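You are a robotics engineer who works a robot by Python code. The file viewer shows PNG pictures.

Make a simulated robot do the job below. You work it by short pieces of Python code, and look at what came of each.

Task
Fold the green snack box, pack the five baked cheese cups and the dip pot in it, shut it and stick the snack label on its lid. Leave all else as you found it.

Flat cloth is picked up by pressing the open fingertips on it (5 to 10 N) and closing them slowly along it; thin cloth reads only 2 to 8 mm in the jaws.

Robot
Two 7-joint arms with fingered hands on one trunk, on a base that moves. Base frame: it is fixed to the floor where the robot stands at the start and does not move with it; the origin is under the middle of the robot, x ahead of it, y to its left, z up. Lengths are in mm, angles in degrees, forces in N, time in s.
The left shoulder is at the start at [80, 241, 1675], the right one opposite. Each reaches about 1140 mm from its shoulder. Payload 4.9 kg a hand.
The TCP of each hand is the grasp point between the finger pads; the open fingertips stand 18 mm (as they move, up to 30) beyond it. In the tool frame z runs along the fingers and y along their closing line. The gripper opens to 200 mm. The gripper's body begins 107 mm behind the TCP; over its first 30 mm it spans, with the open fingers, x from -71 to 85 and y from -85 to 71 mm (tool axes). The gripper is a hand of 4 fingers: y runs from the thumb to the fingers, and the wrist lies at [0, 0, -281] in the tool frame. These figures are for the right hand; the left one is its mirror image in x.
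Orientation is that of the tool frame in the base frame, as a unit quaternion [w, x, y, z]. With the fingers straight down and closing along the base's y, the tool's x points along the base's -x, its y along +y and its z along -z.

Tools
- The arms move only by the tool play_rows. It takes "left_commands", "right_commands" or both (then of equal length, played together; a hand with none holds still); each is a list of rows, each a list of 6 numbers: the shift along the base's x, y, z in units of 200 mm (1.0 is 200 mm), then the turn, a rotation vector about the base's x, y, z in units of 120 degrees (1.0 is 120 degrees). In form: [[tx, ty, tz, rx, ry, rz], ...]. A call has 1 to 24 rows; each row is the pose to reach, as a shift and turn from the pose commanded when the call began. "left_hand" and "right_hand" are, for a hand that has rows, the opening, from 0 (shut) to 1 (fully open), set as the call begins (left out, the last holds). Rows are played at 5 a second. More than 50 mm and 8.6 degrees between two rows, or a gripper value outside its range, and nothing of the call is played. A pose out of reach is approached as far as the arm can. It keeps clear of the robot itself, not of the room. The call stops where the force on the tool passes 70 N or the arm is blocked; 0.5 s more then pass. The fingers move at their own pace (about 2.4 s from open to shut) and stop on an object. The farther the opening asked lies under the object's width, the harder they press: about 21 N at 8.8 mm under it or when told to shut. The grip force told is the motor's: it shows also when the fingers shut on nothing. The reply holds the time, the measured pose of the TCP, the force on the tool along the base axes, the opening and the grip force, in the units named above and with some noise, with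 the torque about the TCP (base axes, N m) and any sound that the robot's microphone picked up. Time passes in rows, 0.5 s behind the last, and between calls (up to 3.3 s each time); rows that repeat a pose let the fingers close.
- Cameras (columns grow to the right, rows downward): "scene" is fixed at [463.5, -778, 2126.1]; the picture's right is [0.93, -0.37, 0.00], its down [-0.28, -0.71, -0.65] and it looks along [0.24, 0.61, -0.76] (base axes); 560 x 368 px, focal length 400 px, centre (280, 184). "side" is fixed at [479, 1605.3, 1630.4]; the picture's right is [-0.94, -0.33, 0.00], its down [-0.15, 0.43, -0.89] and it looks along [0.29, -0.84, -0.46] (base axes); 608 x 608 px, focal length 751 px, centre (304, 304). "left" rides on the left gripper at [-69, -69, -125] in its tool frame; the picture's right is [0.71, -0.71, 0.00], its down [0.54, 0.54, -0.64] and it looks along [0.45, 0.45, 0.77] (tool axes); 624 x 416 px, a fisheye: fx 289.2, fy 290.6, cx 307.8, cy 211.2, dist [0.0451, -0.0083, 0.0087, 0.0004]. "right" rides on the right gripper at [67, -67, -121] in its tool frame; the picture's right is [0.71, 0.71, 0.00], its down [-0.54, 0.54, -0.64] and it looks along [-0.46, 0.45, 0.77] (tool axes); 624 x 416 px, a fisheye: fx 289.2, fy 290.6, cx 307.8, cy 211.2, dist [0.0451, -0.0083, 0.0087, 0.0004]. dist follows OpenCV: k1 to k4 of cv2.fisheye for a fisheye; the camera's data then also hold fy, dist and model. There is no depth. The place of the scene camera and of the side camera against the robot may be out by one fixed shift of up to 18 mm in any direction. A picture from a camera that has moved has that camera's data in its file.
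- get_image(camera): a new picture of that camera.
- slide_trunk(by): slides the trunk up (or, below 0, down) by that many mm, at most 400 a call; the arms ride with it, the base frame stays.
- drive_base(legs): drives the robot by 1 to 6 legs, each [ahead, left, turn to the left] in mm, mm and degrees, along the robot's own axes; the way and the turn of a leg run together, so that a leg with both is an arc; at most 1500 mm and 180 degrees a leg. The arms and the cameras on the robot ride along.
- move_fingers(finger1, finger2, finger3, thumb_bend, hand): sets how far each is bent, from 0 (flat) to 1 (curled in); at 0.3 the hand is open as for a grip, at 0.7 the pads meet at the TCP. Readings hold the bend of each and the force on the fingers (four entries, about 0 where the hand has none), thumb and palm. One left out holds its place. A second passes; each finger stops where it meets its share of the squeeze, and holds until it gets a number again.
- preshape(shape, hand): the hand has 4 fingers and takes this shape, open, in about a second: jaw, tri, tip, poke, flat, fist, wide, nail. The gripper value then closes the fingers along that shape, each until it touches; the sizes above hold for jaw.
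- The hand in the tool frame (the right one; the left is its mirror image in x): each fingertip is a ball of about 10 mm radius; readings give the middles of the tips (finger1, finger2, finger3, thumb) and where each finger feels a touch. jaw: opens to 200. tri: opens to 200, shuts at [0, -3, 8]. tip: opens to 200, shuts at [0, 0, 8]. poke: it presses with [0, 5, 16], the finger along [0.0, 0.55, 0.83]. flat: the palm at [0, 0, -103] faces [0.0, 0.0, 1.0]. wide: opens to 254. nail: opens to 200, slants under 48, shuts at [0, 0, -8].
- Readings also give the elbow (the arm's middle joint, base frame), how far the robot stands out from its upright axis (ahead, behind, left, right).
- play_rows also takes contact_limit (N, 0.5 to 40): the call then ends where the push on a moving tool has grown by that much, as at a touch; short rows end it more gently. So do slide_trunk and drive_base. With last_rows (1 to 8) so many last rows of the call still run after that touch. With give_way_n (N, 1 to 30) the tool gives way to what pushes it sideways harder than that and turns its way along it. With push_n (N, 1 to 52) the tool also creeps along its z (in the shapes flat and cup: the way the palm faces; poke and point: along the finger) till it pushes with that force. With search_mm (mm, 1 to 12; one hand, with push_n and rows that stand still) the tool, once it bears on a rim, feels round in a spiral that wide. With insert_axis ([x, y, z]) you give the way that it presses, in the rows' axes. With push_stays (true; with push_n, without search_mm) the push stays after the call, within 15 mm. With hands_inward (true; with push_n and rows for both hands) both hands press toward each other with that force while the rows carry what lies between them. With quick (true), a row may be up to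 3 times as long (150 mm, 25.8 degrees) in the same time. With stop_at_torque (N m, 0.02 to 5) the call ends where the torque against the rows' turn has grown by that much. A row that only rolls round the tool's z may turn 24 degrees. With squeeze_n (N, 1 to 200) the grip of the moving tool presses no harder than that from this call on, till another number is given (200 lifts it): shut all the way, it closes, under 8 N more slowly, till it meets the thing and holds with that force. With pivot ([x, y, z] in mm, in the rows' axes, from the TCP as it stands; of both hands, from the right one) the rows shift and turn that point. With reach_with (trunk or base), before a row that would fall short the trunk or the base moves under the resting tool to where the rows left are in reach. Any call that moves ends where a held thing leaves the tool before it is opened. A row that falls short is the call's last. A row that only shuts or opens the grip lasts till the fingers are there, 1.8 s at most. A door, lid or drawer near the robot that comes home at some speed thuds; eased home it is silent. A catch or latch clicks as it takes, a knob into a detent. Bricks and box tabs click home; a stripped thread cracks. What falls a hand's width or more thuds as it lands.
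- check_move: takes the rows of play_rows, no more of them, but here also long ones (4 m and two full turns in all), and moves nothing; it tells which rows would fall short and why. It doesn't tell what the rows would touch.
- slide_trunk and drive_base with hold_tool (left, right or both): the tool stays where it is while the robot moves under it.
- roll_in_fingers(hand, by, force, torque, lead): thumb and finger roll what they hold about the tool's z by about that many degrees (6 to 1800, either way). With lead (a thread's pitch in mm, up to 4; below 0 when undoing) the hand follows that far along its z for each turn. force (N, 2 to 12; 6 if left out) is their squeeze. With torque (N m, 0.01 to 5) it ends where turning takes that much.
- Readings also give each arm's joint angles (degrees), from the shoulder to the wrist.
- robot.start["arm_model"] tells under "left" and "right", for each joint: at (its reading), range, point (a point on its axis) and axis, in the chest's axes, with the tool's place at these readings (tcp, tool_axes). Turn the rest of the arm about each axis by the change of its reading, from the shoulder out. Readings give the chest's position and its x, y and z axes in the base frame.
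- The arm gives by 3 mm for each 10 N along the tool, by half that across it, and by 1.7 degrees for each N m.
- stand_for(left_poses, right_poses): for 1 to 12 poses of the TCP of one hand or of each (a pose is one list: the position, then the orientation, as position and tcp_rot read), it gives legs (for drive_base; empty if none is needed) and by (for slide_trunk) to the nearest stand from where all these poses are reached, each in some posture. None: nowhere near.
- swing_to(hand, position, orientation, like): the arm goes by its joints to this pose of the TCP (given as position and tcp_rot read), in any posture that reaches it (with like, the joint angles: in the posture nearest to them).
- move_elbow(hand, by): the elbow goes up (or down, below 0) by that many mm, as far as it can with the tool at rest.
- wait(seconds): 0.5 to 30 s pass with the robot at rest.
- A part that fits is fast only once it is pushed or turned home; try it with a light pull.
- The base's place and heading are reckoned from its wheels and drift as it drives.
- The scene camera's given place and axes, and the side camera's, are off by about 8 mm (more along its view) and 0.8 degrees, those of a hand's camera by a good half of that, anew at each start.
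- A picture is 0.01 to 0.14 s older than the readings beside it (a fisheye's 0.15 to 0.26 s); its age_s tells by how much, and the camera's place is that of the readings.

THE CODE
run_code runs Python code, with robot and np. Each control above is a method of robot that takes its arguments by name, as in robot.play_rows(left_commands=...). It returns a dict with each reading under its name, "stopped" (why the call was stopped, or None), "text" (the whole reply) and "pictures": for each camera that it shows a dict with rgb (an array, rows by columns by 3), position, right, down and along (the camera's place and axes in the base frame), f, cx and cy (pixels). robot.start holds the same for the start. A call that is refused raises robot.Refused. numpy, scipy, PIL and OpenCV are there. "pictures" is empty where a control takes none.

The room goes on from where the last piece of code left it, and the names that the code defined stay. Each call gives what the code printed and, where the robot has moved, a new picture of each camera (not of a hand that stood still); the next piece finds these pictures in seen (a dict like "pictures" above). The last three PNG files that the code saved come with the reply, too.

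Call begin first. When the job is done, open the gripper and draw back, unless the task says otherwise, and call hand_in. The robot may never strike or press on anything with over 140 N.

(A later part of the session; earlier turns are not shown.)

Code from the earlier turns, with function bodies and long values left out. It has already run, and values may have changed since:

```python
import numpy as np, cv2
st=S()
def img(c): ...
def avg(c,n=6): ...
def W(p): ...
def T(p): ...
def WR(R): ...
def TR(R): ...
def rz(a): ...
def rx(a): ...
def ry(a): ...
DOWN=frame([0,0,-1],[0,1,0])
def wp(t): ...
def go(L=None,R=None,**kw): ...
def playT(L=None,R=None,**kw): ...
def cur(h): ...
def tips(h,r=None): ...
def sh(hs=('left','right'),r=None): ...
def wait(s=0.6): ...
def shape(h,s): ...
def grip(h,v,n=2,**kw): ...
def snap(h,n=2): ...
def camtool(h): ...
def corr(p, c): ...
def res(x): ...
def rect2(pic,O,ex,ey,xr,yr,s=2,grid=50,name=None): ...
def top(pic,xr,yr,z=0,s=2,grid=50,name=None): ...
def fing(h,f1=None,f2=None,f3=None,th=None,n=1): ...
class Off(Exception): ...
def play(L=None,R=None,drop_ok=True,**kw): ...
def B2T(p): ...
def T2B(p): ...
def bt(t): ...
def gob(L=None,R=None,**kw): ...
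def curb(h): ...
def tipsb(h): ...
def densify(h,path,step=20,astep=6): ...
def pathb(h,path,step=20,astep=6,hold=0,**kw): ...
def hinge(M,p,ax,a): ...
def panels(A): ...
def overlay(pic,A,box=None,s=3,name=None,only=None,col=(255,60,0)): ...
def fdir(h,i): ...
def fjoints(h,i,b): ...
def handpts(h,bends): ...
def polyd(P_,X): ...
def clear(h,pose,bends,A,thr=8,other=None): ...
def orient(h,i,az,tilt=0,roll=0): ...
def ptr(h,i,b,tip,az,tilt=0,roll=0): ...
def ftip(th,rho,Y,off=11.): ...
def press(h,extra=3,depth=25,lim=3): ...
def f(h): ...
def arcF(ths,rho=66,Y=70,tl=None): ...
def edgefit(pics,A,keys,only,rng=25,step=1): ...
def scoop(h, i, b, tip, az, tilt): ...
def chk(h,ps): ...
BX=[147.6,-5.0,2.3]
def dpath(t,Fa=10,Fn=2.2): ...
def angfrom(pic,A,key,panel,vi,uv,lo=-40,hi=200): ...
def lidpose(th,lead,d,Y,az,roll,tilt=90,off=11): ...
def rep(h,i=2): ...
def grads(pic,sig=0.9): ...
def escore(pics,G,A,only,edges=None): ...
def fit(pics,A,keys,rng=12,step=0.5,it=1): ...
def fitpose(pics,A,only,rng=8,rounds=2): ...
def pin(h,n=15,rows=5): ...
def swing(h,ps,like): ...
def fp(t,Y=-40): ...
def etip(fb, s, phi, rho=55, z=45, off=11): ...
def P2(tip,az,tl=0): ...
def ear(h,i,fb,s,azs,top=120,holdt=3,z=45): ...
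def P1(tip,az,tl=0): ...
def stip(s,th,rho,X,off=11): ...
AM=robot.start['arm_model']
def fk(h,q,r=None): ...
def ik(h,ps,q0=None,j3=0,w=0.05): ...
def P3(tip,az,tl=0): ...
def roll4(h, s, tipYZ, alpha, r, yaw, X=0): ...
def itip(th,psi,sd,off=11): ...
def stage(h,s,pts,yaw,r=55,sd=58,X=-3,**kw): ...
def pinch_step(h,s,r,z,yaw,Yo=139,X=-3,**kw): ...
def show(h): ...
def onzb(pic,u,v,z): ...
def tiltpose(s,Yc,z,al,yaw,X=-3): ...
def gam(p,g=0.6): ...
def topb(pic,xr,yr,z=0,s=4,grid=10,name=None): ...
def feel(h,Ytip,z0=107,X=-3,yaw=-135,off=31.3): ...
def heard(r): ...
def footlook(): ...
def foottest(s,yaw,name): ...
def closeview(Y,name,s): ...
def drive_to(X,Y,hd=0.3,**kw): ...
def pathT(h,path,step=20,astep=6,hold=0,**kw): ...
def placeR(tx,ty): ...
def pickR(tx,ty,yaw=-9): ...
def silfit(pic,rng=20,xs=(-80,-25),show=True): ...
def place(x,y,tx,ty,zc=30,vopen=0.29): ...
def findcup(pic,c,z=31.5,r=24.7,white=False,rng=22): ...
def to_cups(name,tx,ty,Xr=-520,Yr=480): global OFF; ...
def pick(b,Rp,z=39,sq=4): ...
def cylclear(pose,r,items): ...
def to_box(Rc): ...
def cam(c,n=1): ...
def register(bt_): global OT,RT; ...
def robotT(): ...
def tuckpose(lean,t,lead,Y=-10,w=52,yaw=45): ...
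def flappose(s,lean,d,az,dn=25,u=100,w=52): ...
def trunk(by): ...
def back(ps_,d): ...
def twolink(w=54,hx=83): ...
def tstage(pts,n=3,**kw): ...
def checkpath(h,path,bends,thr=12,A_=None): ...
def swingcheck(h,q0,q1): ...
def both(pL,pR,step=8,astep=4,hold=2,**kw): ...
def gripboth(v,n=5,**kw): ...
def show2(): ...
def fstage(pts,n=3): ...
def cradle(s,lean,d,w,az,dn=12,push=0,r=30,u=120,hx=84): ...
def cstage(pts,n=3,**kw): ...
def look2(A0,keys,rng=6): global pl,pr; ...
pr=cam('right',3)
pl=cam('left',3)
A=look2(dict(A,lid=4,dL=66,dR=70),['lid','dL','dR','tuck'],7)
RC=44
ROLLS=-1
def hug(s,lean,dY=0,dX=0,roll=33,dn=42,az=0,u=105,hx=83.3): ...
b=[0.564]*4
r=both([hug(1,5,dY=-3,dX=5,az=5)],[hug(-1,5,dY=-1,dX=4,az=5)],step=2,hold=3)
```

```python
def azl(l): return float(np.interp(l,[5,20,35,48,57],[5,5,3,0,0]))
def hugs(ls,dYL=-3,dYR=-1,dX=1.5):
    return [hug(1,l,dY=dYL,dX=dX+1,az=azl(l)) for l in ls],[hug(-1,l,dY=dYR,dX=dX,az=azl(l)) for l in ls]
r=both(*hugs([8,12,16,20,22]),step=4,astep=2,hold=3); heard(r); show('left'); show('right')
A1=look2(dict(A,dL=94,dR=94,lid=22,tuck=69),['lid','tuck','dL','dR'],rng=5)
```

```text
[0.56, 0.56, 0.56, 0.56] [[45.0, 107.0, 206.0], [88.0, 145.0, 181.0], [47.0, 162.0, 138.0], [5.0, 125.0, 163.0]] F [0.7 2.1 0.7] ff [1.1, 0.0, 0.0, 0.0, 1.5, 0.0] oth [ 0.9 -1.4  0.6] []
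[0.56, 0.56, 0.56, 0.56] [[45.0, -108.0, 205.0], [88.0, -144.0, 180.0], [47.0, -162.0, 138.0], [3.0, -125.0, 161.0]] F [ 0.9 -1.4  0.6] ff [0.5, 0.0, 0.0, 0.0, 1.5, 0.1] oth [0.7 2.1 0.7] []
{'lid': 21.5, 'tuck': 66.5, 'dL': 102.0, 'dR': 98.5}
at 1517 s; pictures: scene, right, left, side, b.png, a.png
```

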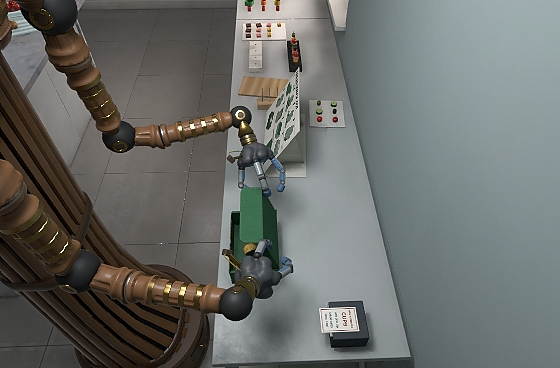

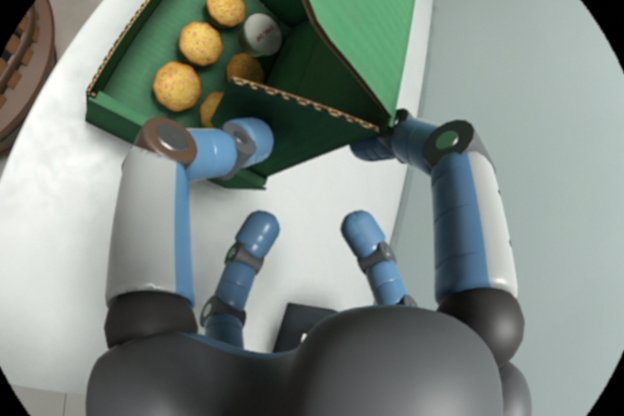

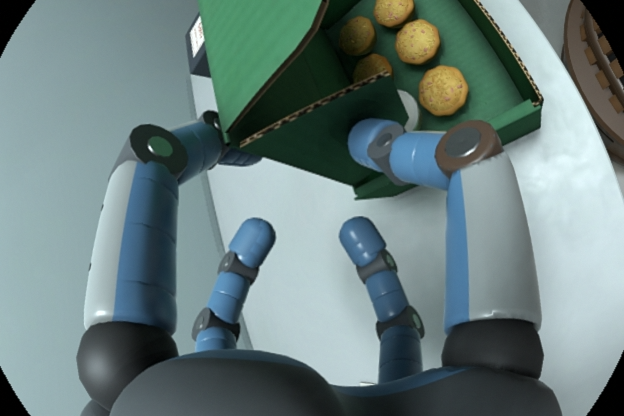

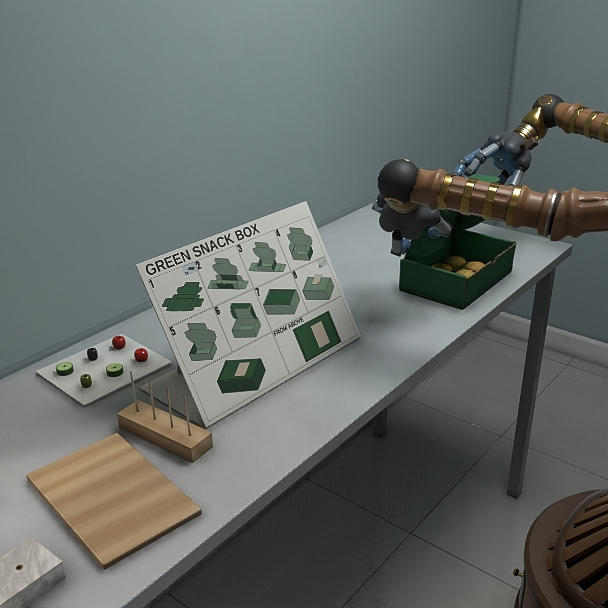

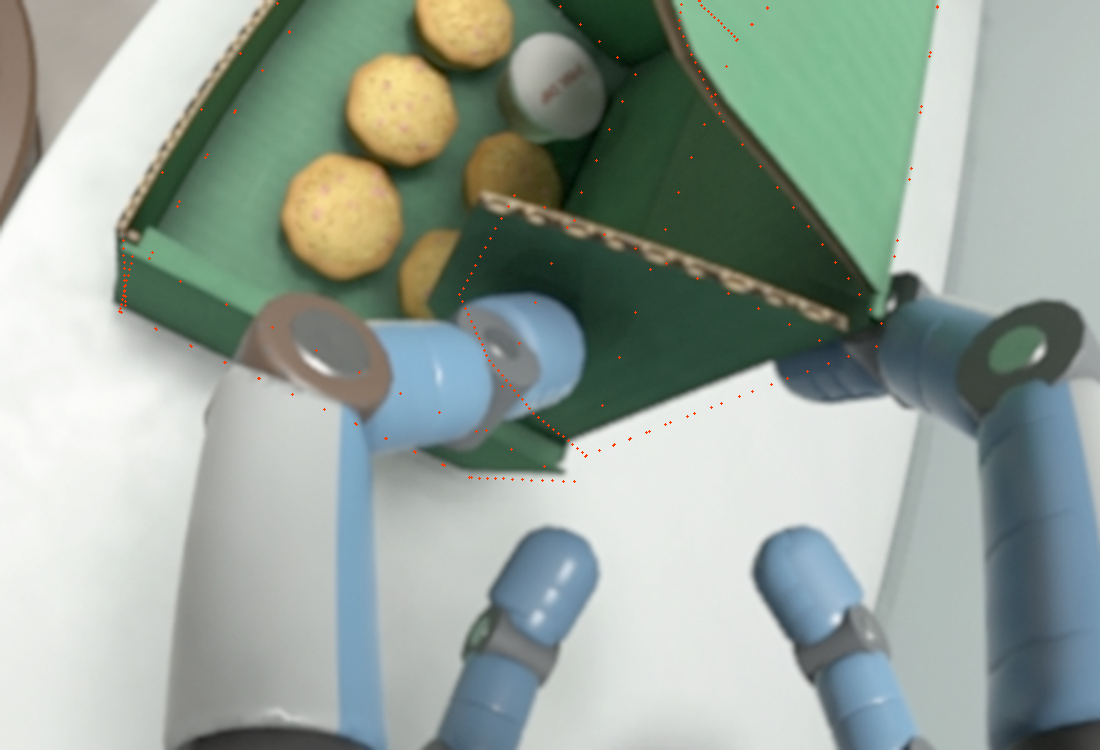

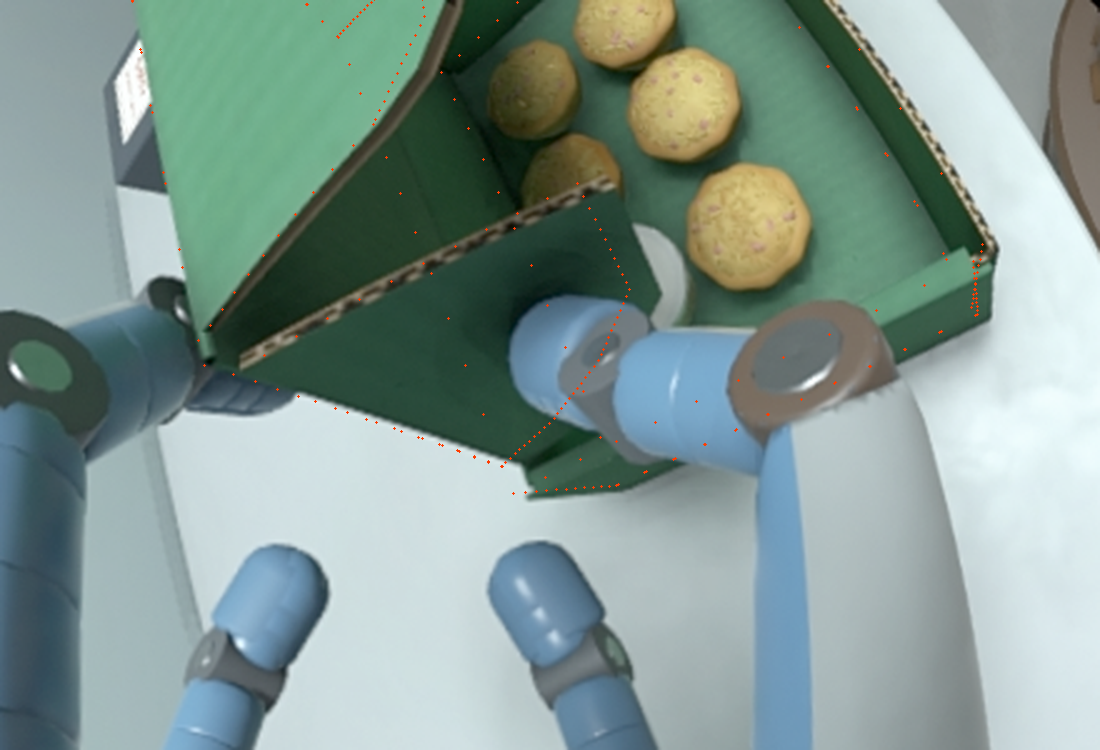

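```python
def hugs(ls,dYL=-2.5,dYR=-0.5,dX=1.5,hx=82):
    return [hug(1,l,dY=dYL,dX=dX+1,az=azl(l),hx=hx) for l in ls],[hug(-1,l,dY=dYR,dX=dX,az=azl(l),hx=hx) for l in ls]
r=both(*hugs([25,28,31]),step=4,astep=2,hold=2); heard(r); show('left'); show('right')
r=both(*hugs([34,38]),step=4,astep=2,hold=3); heard(r); show('left'); show('right')
A1=look2(dict(A,dL=94,dR=94,lid=38,tuck=69,B=89),['lid','tuck'],rng=5)
```

```text
[0.56, 0.56, 0.56, 0.57] [[26.0, 106.0, 198.0], [72.0, 143.0, 181.0], [39.0, 162.0, 134.0], [-7.0, 125.0, 150.0]] F [0.3 2.1 1.4] ff [1.1, 0.1, 0.0, 0.0, 1.5, 0.0] oth [ 0.6 -1.1  0.1] []
[0.57, 0.56, 0.56, 0.57] [[26.0, -106.0, 198.0], [73.0, -142.0, 181.0], [40.0, -161.0, 133.0], [-6.0, -125.0, 149.0]] F [ 0.6 -1.1  0.1] ff [0.8, 0.0, 0.0, 0.1, 1.3, 0.0] oth [0.3 2.1 1.4] []
[0.56, 0.56, 0.56, 0.57] [[12.0, 104.0, 191.0], [60.0, 141.0, 180.0], [33.0, 161.0, 129.0], [-16.0, 125.0, 139.0]] F [0.5 1.5 1.2] ff [1.5, 0.0, 0.1, 0.0, 1.4, 0.0] oth [ 0.4 -1.   0.5] []
[0.57, 0.56, 0.56, 0.56] [[12.0, -105.0, 190.0], [61.0, -141.0, 179.0], [34.0, -161.0, 128.0], [-14.0, -125.0, 139.0]] F [ 0.4 -1.   0.5] ff [0.3, 0.0, 0.0, 0.1, 1.2, 0.0] oth [0.5 1.5 1.2] []
{'lid': 36.0, 'tuck': 68.0}
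at 1521 s; pictures: scene, right, left, side, b.png, a.png
```

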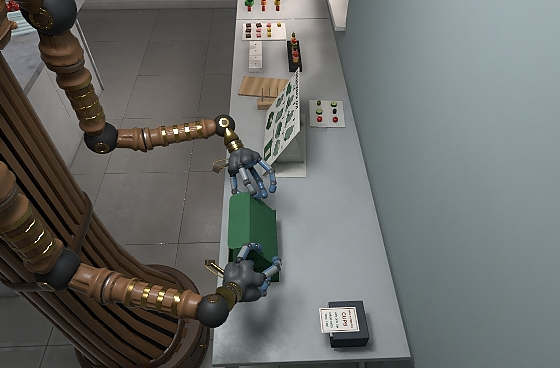

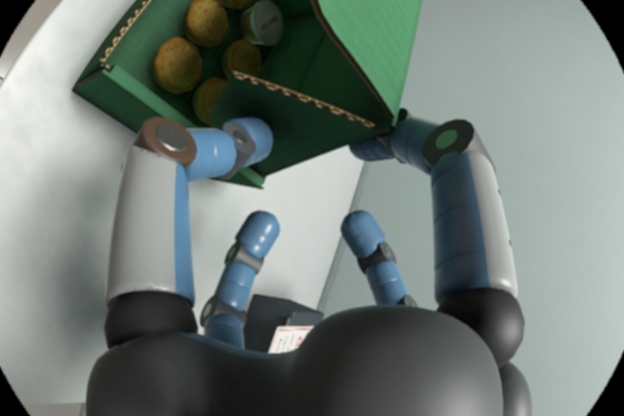

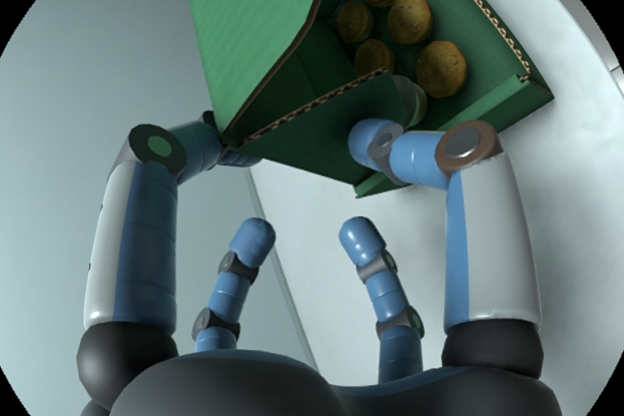

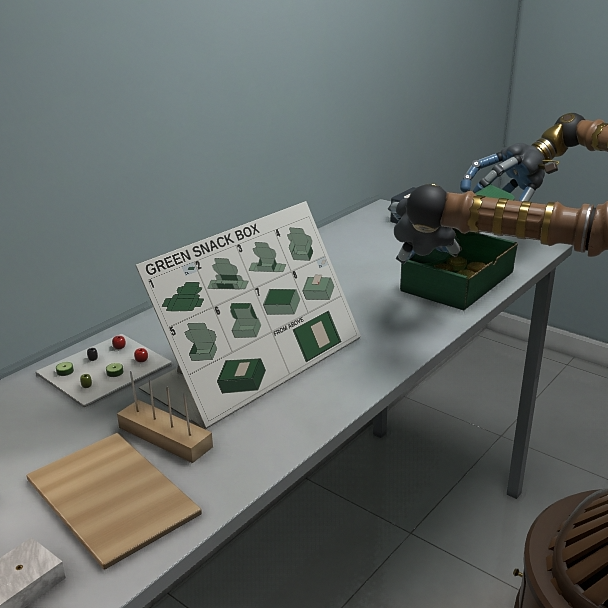

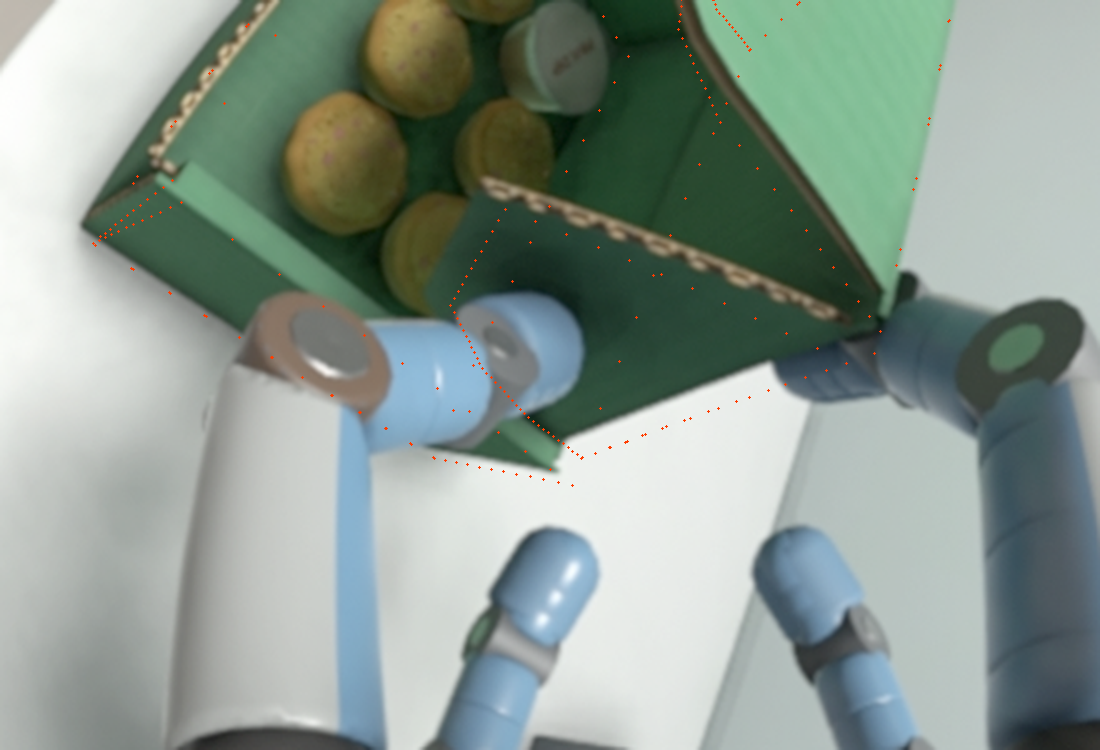

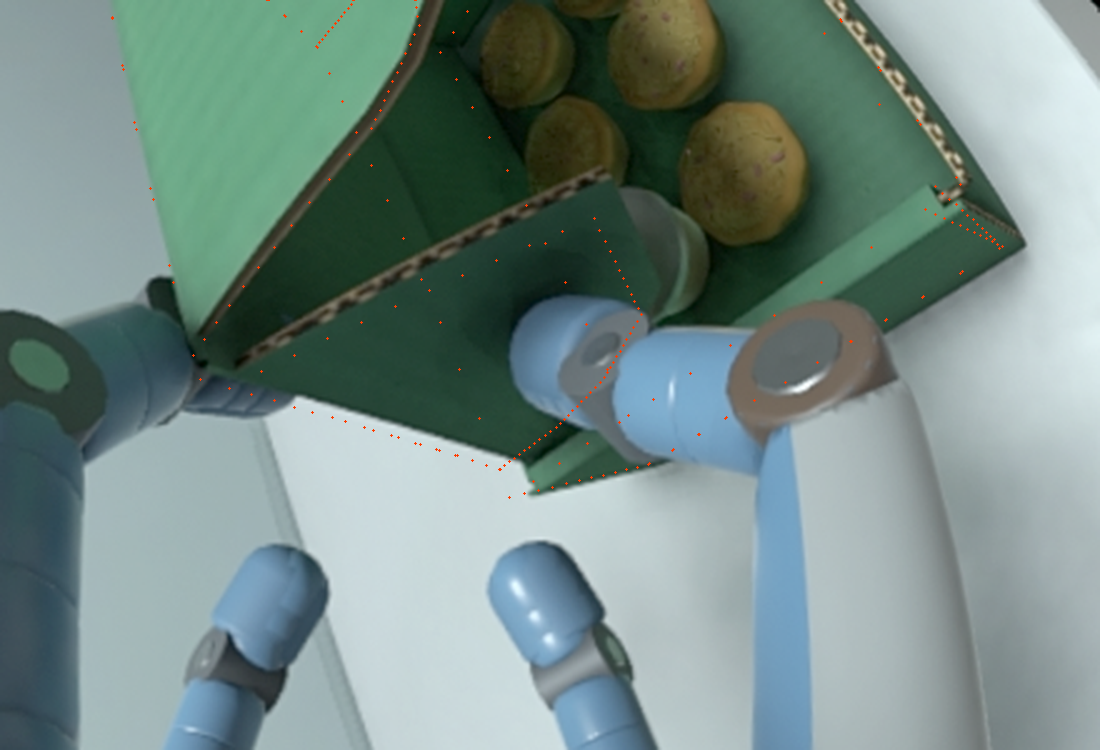

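```python
print(BX)
BX0=list(BX)
fitpose([pr,pl],dict(A1),['base','sL','sR','F'],rng=8,rounds=2)
print(BX)
overlay(gam(pr,.7),A1,(40,0,480,300),2.5,'b.png',only=['tuck','lid','base','sR','F','dR']); overlay(gam(pl,.7),A1,(144,0,584,300),2.5,'a.png',only=['tuck','lid','base','sL','F','dL'])
```

```text
[np.float64(132.625), np.float64(-58.25), np.float64(0.6666666666666662)]
BX [124.1 -55.2   0.7]
[np.float64(124.125), np.float64(-55.25), np.float64(0.6666666666666662)]
at 1521 s; pictures: b.png, a.png
```

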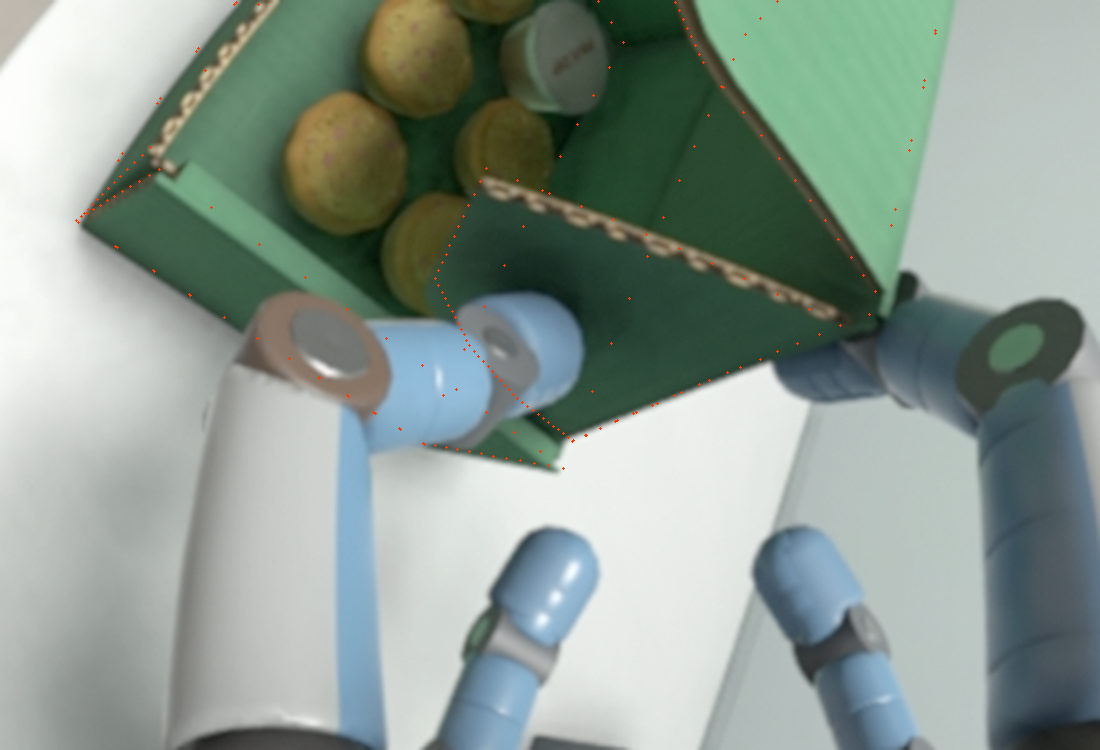

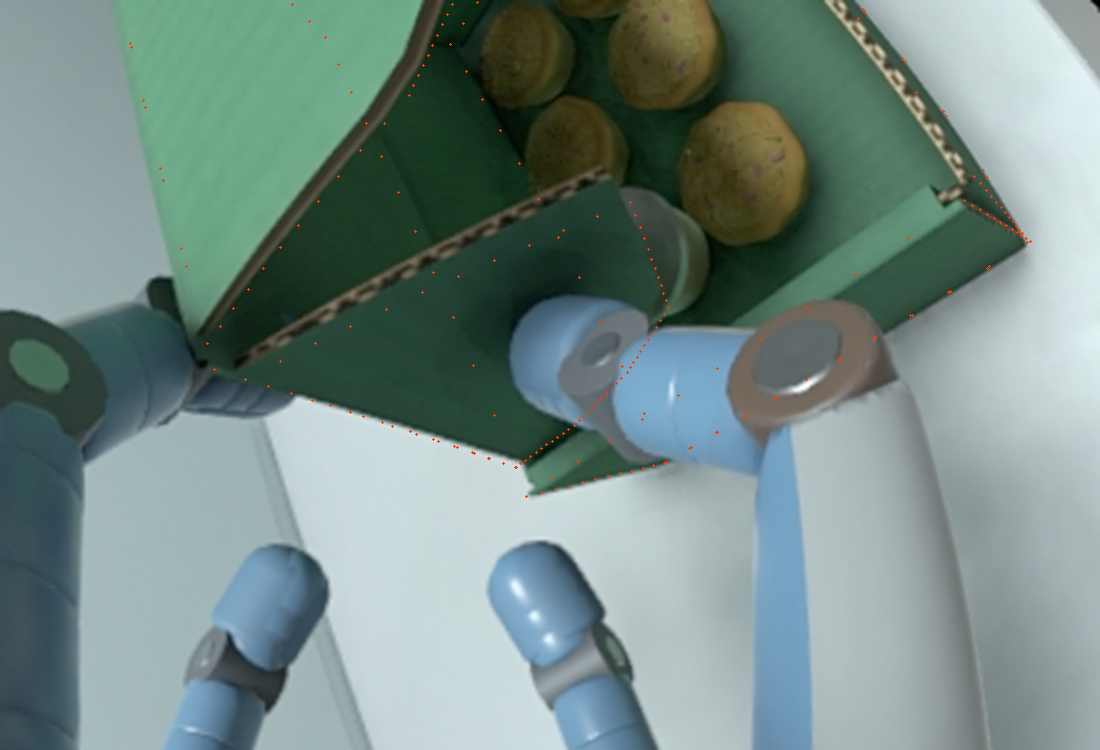

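```python
BX[:]=[124.1,-58.25,0.67]
def hugs(ls,dYL=-2.5,dYR=-0.5,dX=1.5,hx=83.3,u=100):
    return [hug(1,l,dY=dYL,dX=dX+1,az=azl(l),hx=hx,u=u) for l in ls],[hug(-1,l,dY=dYR,dX=dX,az=azl(l),hx=hx,u=u) for l in ls]
print(np.round(curb('left')[0],1),np.round(hugs([35])[0][0][0],1))
for l in (45,56):
    L_,R_=hugs([l]); A_=dict(A,lid=l+1,dL=94,dR=94,tuck=68,B=89)
    print(l,clear('left',L_[0],[.564]*4,A_,8),'|',clear('right',R_[0],[.564]*4,A_,8))
r=both(*hugs([38,42,46]),step=4,astep=2,hold=2); heard(r); show('left'); show('right')
if not r['stopped'] and max(abs(f('left')).max(),abs(f('right')).max())<4:
    r=both(*hugs([49,52,55]),step=4,astep=2,hold=3); heard(r); show('left'); show('right')
A1=look2(dict(A,dL=94,dR=94,lid=56,tuck=69,B=89),['lid','tuck'],rng=5)
```

```text
[ 29.3 137.2 162.3] [ 29.  137.8 161.1]
45 f1.2-lid:2 f1.1-tuck:6 f1.2-dL:8 f4.2-dL:-0 | f1.2-lid:1 f1.1-tuck:5 f1.2-dR:6 f4.2-dR:2
56 f1.2-lid:2 f1.1-tuck:6 f4.1-sL:5 f4.2-dL:-0 | f1.2-lid:1 f1.1-tuck:5 f4.1-eFR:8 f4.1-sR:6 f1.2-dR:6 f4.2-dR:2
[0.56, 0.56, 0.56, 0.56] [[1.0, 104.0, 177.0], [51.0, 139.0, 174.0], [33.0, 161.0, 120.0], [-18.0, 126.0, 122.0]] F [0.6 2.2 0.6] ff [0.9, 0.0, 0.0, 0.0, 1.4, 0.0] oth [ 0.1 -1.3  0.9] []
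[0.56, 0.56, 0.56, 0.56] [[2.0, -104.0, 177.0], [53.0, -139.0, 173.0], [34.0, -160.0, 119.0], [-16.0, -126.0, 122.0]] F [ 0.1 -1.3  0.9] ff [1.0, 0.0, 0.1, 0.0, 1.1, 0.1] oth [0.6 2.2 0.6] []
[0.57, 0.56, 0.56, 0.56] [[-14.0, 104.0, 162.0], [37.0, 139.0, 168.0], [27.0, 161.0, 112.0], [-22.0, 126.0, 106.0]] F [0.7 1.5 0.3] ff [0.8, 0.1, 0.0, 0.0, 1.1, 0.1] oth [ 0.4 -1.4  1.6] []
[0.56, 0.56, 0.56, 0.56] [[-11.0, -104.0, 164.0], [40.0, -138.0, 168.0], [30.0, -160.0, 112.0], [-20.0, -126.0, 107.0]] F [ 0.4 -1.4  1.6] ff [1.0, 0.0, 0.0, 0.0, 1.1, 0.2] oth [0.7 1.5 0.3] []
{'lid': 53.0, 'tuck': 67.5}
at 1525 s; pictures: scene, right, left, side, b.png, a.png
```

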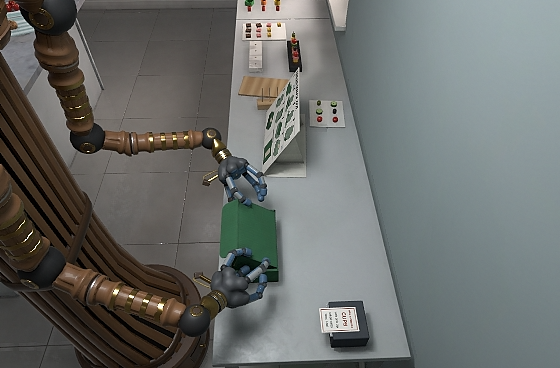

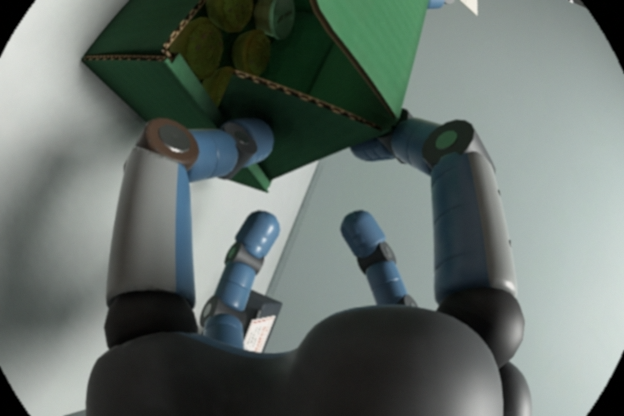

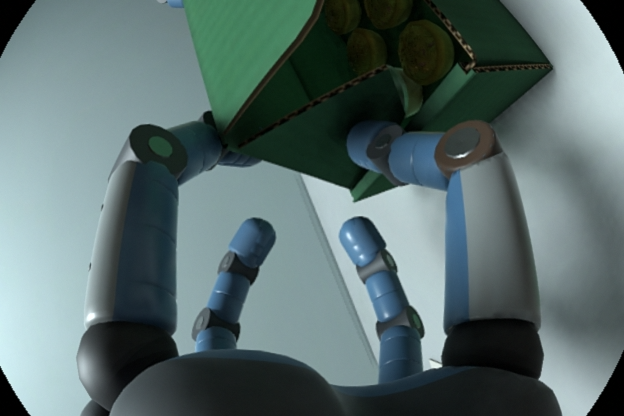

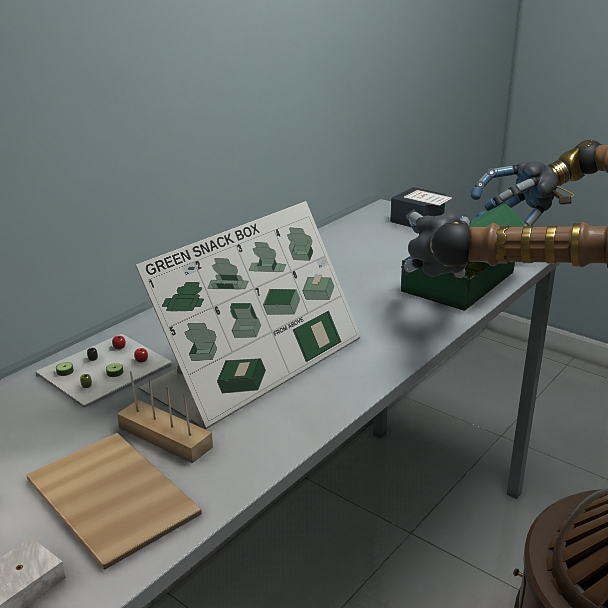

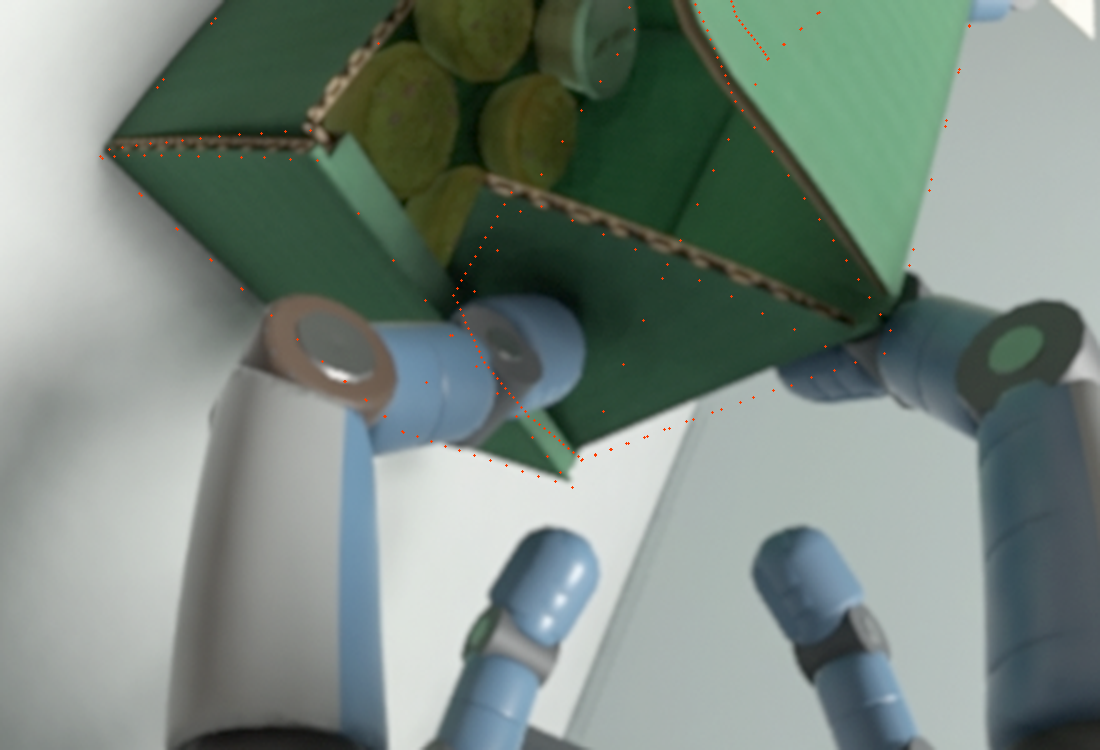

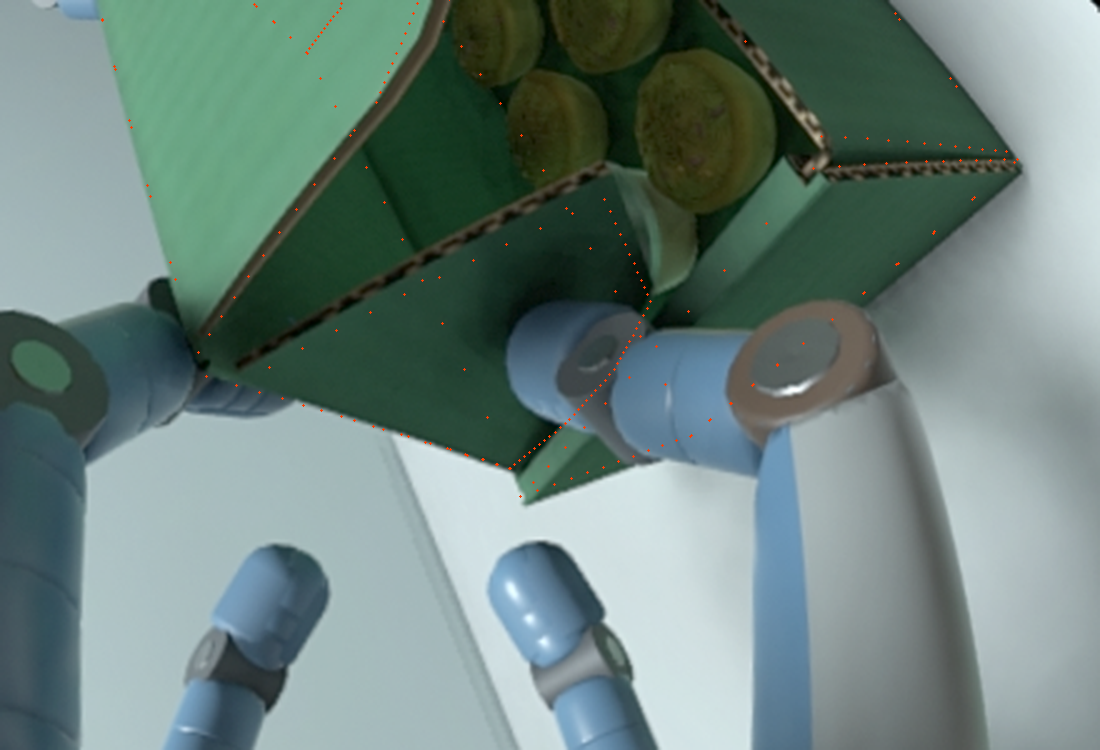

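```python
HXc=83.3
def corner(lean,t,up=0,a=22,r=44,Y=0,off=11.4,ret=False):
    L=np.radians(lean); e=np.array([-np.sin(L),0,np.cos(L)]); n=np.array([np.cos(L),0,np.sin(L)])
    C=np.array([HXc,Y,78.8])+158*e; P1=C-a*e+off*n
    tt=np.radians(t); d=np.cos(tt)*e-np.sin(tt)*n; m=np.sin(tt)*e+np.cos(tt)*n
    S=r*2**.5; Q=C+off*m-P1; b=Q@d; w=-b+np.sqrt(b*b-Q@Q+S*S); P2=C+off*m+w*d
    v=(P2-P1)/S; th=np.degrees(np.arctan2(-v[2],-v[0]))
    R=ry(-th)*rz(-45)*DOWN
    p=(P1+P2)/2-R.apply([0,0,8+up])
    if ret: return dict(P1=P1.round(1),P2=P2.round(1),w=round(w,1),th=round(th,1),tip=(C+72*d).round(1))
    return p,R
for l,t in((54,62),(54,68),(55,85),(57,100),(60,102),(64,102),(68,101),(71,100)):
    ps_=corner(l,t); print(l,t,corner(l,t,ret=True),clear('right',ps_,[.564]*4,dict(A,lid=l+1,B=89,tuck=t,dL=88,dR=88),6))
A=dict(A,lid=55,B=89,tuck=68,dL=88,dR=88)
q=st.r['right_joints'] if 'right_joints' in st.r else None
print([k for k in st.r if 'joint' in k])
```

```text
54 62 {'P1': array([-20.,   0., 168.]), 'P2': array([-82.2,   0. , 166. ]), 'w': np.float64(36.4), 'th': np.float64(1.8), 'tip': array([-109.2,    0. ,  140.1])} f2.2-lid:0 f3.2-lid:0 f1.2-tuck:0 f4.2-tuck:0
54 68 {'P1': array([-20.,   0., 168.]), 'P2': array([-81.9,   0. , 161.7]), 'w': np.float64(37.0), 'th': np.float64(5.7), 'tip': array([-105.6,    0. ,  133.5])} f2.2-lid:0 f3.2-lid:0 f1.2-tuck:0 f4.2-tuck:0
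55 85 {'P1': array([-21.6,   0. , 166.1]), 'P2': array([-80.5,   0. , 146.2]), 'w': np.float64(39.9), 'th': np.float64(18.7), 'tip': array([-92.4,   0. , 114.3])} f2.2-lid:0 f3.2-lid:0 f1.2-tuck:0 f4.2-tuck:0
57 100 {'P1': array([-24.6,   0. , 162.4]), 'P2': array([-76.9,   0. , 128.8]), 'w': np.float64(44.0), 'th': np.float64(32.7), 'tip': array([-77.3,   0. ,  98.6])} f2.2-lid:0 f3.2-lid:0 f1.2-tuck:0 f4.2-tuck:0
60 102 {'P1': array([-28.8,   0. , 156.7]), 'P2': array([-78.2,   0. , 118.8]), 'w': np.float64(44.7), 'th': np.float64(37.5), 'tip': array([-75.8,   0. ,  89.3])} f2.2-lid:0 f3.2-lid:0 f1.2-tuck:0 f4.2-tuck:0
64 102 {'P1': array([-33.9,   0. , 148.7]), 'P2': array([-80.6,   0. , 107.5]), 'w': np.float64(44.7), 'th': np.float64(41.5), 'tip': array([-76.1,   0. ,  78.2])} f2.2-lid:0 f3.2-lid:0 f1.2-tuck:0 f4.2-tuck:0
68 101 {'P1': array([-38.5,   0. , 140.3]), 'P2': array([-82.8,   0. ,  96.6]), 'w': np.float64(44.3), 'th': np.float64(44.6), 'tip': array([-76.9,   0. ,  67.3])} f2.2-lid:0 f3.2-lid:0 f1.2-tuck:0 f4.2-tuck:0
71 100 {'P1': array([-41.6,   0. , 133.9]), 'P2': array([-84.2,   0. ,  88.6]), 'w': np.float64(44.0), 'th': np.float64(46.7), 'tip': array([-77.4,   0. ,  59.1])} f1.2-F:-2 f4.2-F:-2 f2.2-lid:0 f3.2-lid:0 f1.2-tuck:0 f4.2-tuck:0
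['left_joint angles', 'right_joint angles', "left joints allow a turn about the tool's z of", "right joints allow a turn about the tool's z of"]
at 1525 s; pictures: none, as the robot has not moved
```

```python
from scipy.spatial.transform import Slerp, Rotation as Rot
def mid(a,b,t,dp=(0,0,0)):
    return a[0]*(1-t)+b[0]*t+np.array(dp,float), Slerp([0,1],Rot.concatenate([a[1],b[1]]))(t)
H=lambda s,dY,dX: hug(s,55,dY=dY,dX=dX,az=azl(55),hx=83.3,u=100)
p3=H(-1,50,14); p5=corner(54,60,up=45)
pathR=[H(-1,5,5),H(-1,14,9),p3,mid(p3,p5,0.15,(0,-15,55)),mid(p3,p5,0.55,(0,-25,60)),p5]
checkpath('right',pathR,[.564]*4,8)
Lp=curb('left')
for ps_ in densify('right',pathR,40,15):
    q,e,el=ik('right',ps_,q0=st.r['right_joint angles']); print(np.round(ps_[0]),q,round(e,1),np.round(el),clear('right',ps_,[.564]*4,None,30,other=('left',Lp,[.564]*4)))
for l,t in((55,85),(60,102),(68,101)):
    print(ik('right',corner(l,t),q0=q))
print(st.r['right_joint angles'],st.r['left_joint angles'],AM['right']['range'])
```

```text
right 0 [   7. -143.  141.] f1.2-lid:3 f1.1-tuck:6 f1.2-dR:4 f4.2-dR:3
right 1 [   9. -152.  144.] f1.2-lid:7 f1.2-dR:7
[   7. -143.  141.] [ 13.2  -9.5   3.   90.6  69.6 -69.7 -51.8] 0.0 [-402. -292.  353.] 
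[   9. -152.  144.] [ 14.1  -8.9   3.3  90.6  69.4 -71.  -51.7] 0.0 [-398. -293.  352.] 
[  12. -188.  148.] [ 17.9  -7.    4.4  89.3  69.1 -75.7 -52.9] 0.0 [-384. -296.  352.] 
[   7. -181.  181.] [ 16.4  -8.    4.1  98.   62.5 -78.6 -45.9] 0.0 [-391. -294.  352.] 
[   2. -175.  214.] [ 14.7  -8.1   3.7 105.5  56.3 -82.6 -39.6] 0.0 [-392. -294.  352.] 
[ -10. -142.  231.] [  7.6  -6.8   1.8 113.7  41.4 -89.2 -31.3] 0.0 [-382. -297.  352.] 
[ -23. -110.  248.] [ -0.9  -3.3  -0.3 118.4  27.4 -98.8 -24.7] 0.0 [-354. -297.  352.] 
[-33. -73. 239.] [  -9.1   -0.2   -2.3  116.9   17.1 -103.7  -21.1] 0.0 [-331. -291.  353.] 
[-42. -37. 230.] [ -17.1    3.9   -4.   112.9    8.2 -109.2  -18.3] 0.0 [-302. -275.  357.] 
[-52.   0. 221.] [  20.3   14.7  -58.3  106.2   13.3 -113.    -4.2] 0.3 [-232. -314.  374.] 
(array([-27.6,  -3.3,  -7.2, 109.8, -10.4, -90.7, -13.5]), 0.003622291450513816, array([-358.5, -286.1,  351.7]))
(array([  43.4,   40.8, -126.8,  110.2,   -5.9,  -82.6,   45.4]), 0.07986052728679188, array([-152. , -465.5,  446.1]))
(array([  39.1,   42.5, -132.7,  106.8,  -14.2,  -82.8,   56.3]), 0.07599232454995551, array([-135.3, -455.9,  452.4]))
[9.9, -10.2, 5.1, 91.2, 70.2, -68.9, -51.3] [3.1, -13.0, 11.6, 93.7, 72.0, -65.0, -50.2] [[-107.0, 107.0], [-66.0, 124.0], [-147.0, 147.0], [2.0, 147.0], [-164.0, 164.0], [-115.0, 115.0], [-172.0, 172.0]]
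at 1525 s; pictures: none, as the robot has not moved
```

```python
r=both([H(1,2,2.5)],[H(-1,4,1.5)],step=1.5,hold=2); heard(r); show('left'); show('right')
r=pathb('right',[H(-1,6,5),H(-1,14,9)],step=3,hold=1); heard(r); show('left'); show('right')
p5=corner(54,76,up=35)
r=pathb('right',[p3],step=8,hold=1); heard(r); show2()
pathR=[mid(p3,p5,0.15,(0,-15,50)),mid(p3,p5,0.55,(0,-25,50)),p5]
checkpath('right',pathR,[.564]*4,14)
for ps_ in pathR: print(chk('right',ps_), ik('right',ps_,q0=st.r['right_joint angles'],w=0.1)[0])
A1=look2(A,['lid','tuck'],rng=4)
```

```text
[0.56, 0.56, 0.56, 0.57] [[-13.0, 107.0, 163.0], [38.0, 142.0, 168.0], [28.0, 164.0, 111.0], [-22.0, 128.0, 106.0]] F [ 0.1  0.5 -0. ] ff [0.2, 0.0, 0.0, 0.0, 0.9, 0.0] oth [0.6 0.7 0.5] []
[0.56, 0.56, 0.56, 0.56] [[-12.0, -107.0, 162.0], [40.0, -142.0, 167.0], [30.0, -164.0, 110.0], [-21.0, -129.0, 105.0]] F [0.6 0.7 0.5] ff [1.1, 0.0, 0.0, 0.0, 0.0, 0.0] oth [ 0.1  0.5 -0. ] []
[0.56, 0.56, 0.56, 0.56] [[-12.0, 108.0, 164.0], [38.0, 143.0, 168.0], [28.0, 165.0, 111.0], [-22.0, 130.0, 106.0]] F [2.2 1.  2.2] ff [1.6, 0.0, 0.1, 0.1, 1.2, 0.0] oth [ 0.2 -0.6  0.4] []
[0.56, 0.56, 0.56, 0.56] [[-8.0, -116.0, 166.0], [43.0, -151.0, 174.0], [33.0, -173.0, 117.0], [-17.0, -139.0, 112.0]] F [ 0.2 -0.6  0.4] ff [0.0, 0.0, 0.0, 0.1, 0.0, 0.1] oth [2.2 1.  2.2] []
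  left [  7.9 135.7 136.7] F [1.1 0.5 1.2] ff [1.5, 0.0, 0.0, 0.1, 1.3, 0.0]
  right [  16.6 -181.4  146.4] F [-1.3 -0.2  0.9] ff [0.1, 0.0, 0.0, 0.0, 0.1, 0.0]
every row is in reach [ 14.6  -9.1   3.7 105.1  56.8 -80.2 -41.5]
every row is in reach [ -1.3  -8.4  -0.6 119.6  25.7 -89.3 -27.5]
every row is in reach [ -26.6    1.6   -6.5  111.7   -5.7 -103.6  -15.3]
{'lid': 53.5, 'tuck': 69.5}
at 1529 s; pictures: scene, right, left, side, b.png, a.png
```

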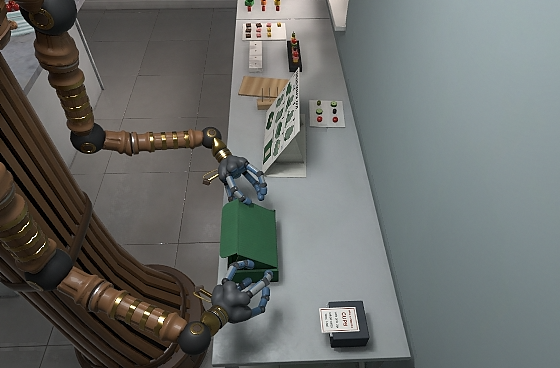

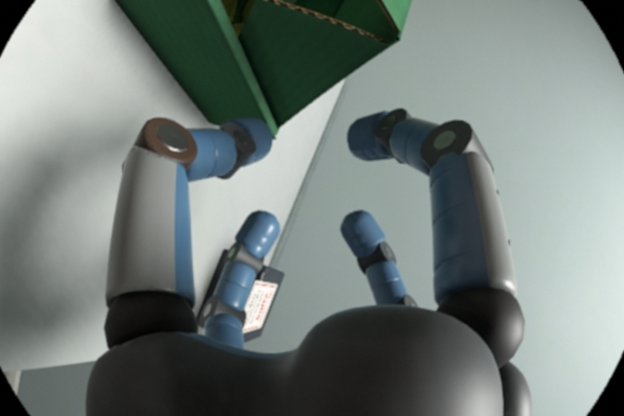

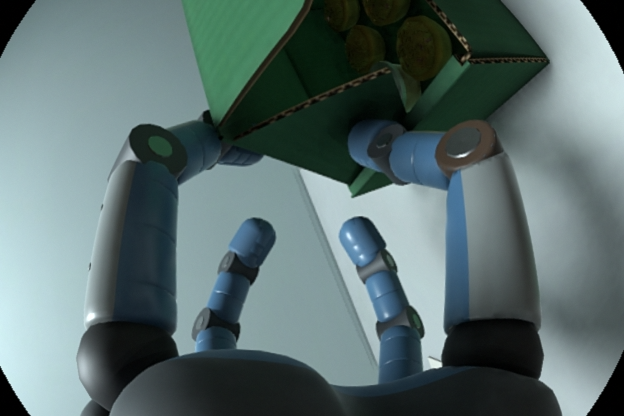

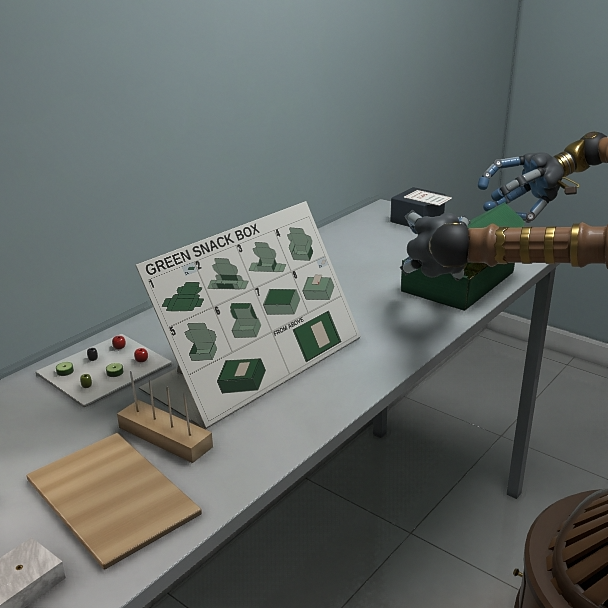

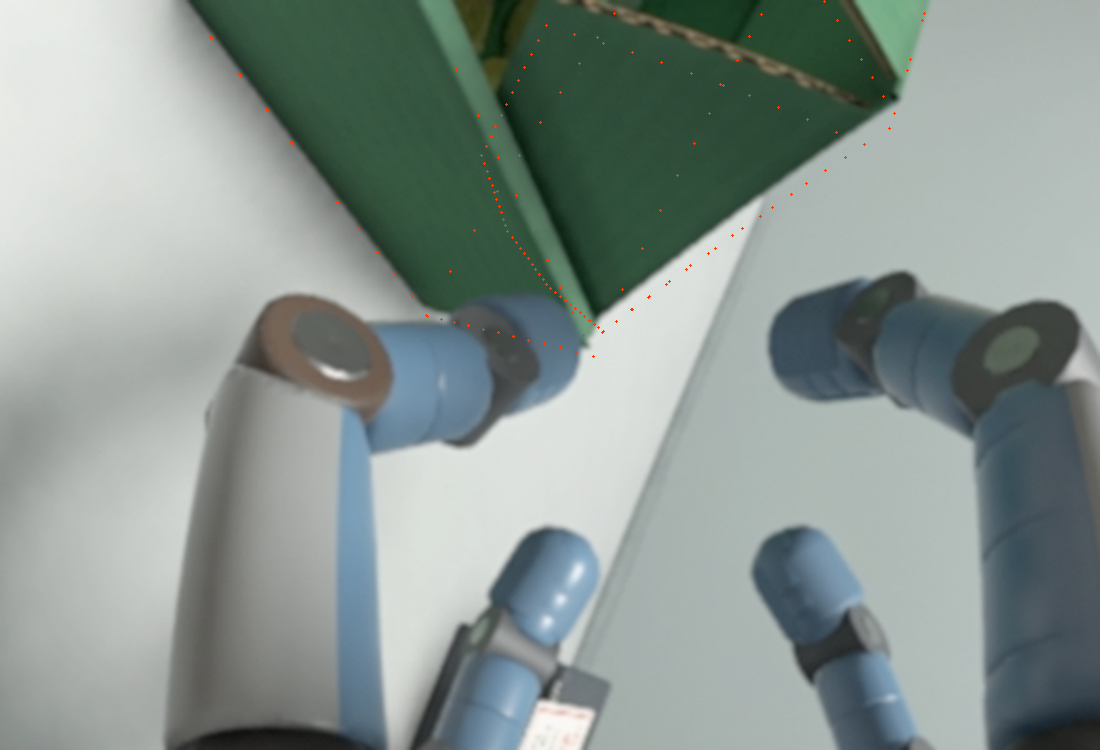

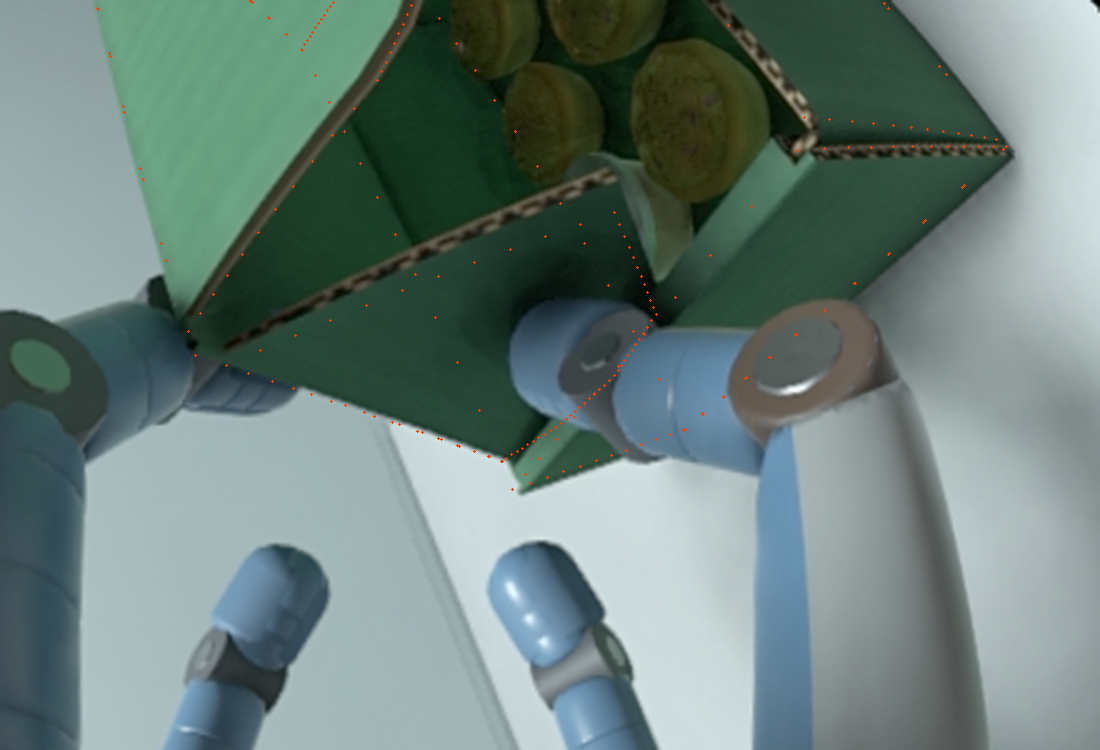

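```python
BX[1]=-55.5
p5=corner(54,80,up=28)
pathR=[mid(p3,p5,0.15,(0,-15,50)),mid(p3,p5,0.55,(-10,-25,45)),mid(p3,p5,0.85,(-8,-5,15)),p5]
checkpath('right',pathR,[.564]*4,14)
r=pathb('right',pathR,step=14,astep=5,hold=3); heard(r); show('right'); print(st.r['right_joint angles'],T(st.r['right_elbow']))
A1=look2(A,['lid','tuck'],rng=4)
overlay(gam(pr,.7),A1,(60,0,560,330),2.2,'b.png',only=['tuck','lid','base','F'])
```

```text
[0.56, 0.56, 0.56, 0.56] [[-88.0, 30.0, 179.0], [-28.0, 31.0, 196.0], [-29.0, -31.0, 196.0], [-88.0, -30.0, 181.0]] F [ 0.  -0.2 -0. ] ff [0.1, 0.1, 0.0, 0.0, 0.0, 0.1] oth [0.7 1.  1.3] []
[-16.2, -0.5, -18.2, 112.6, -7.7, -99.9, -14.5] [-337.2 -276.4  353.4]
{'lid': 53.0, 'tuck': 68.0}
at 1535 s; pictures: scene, right, side, a.png, b.png
```

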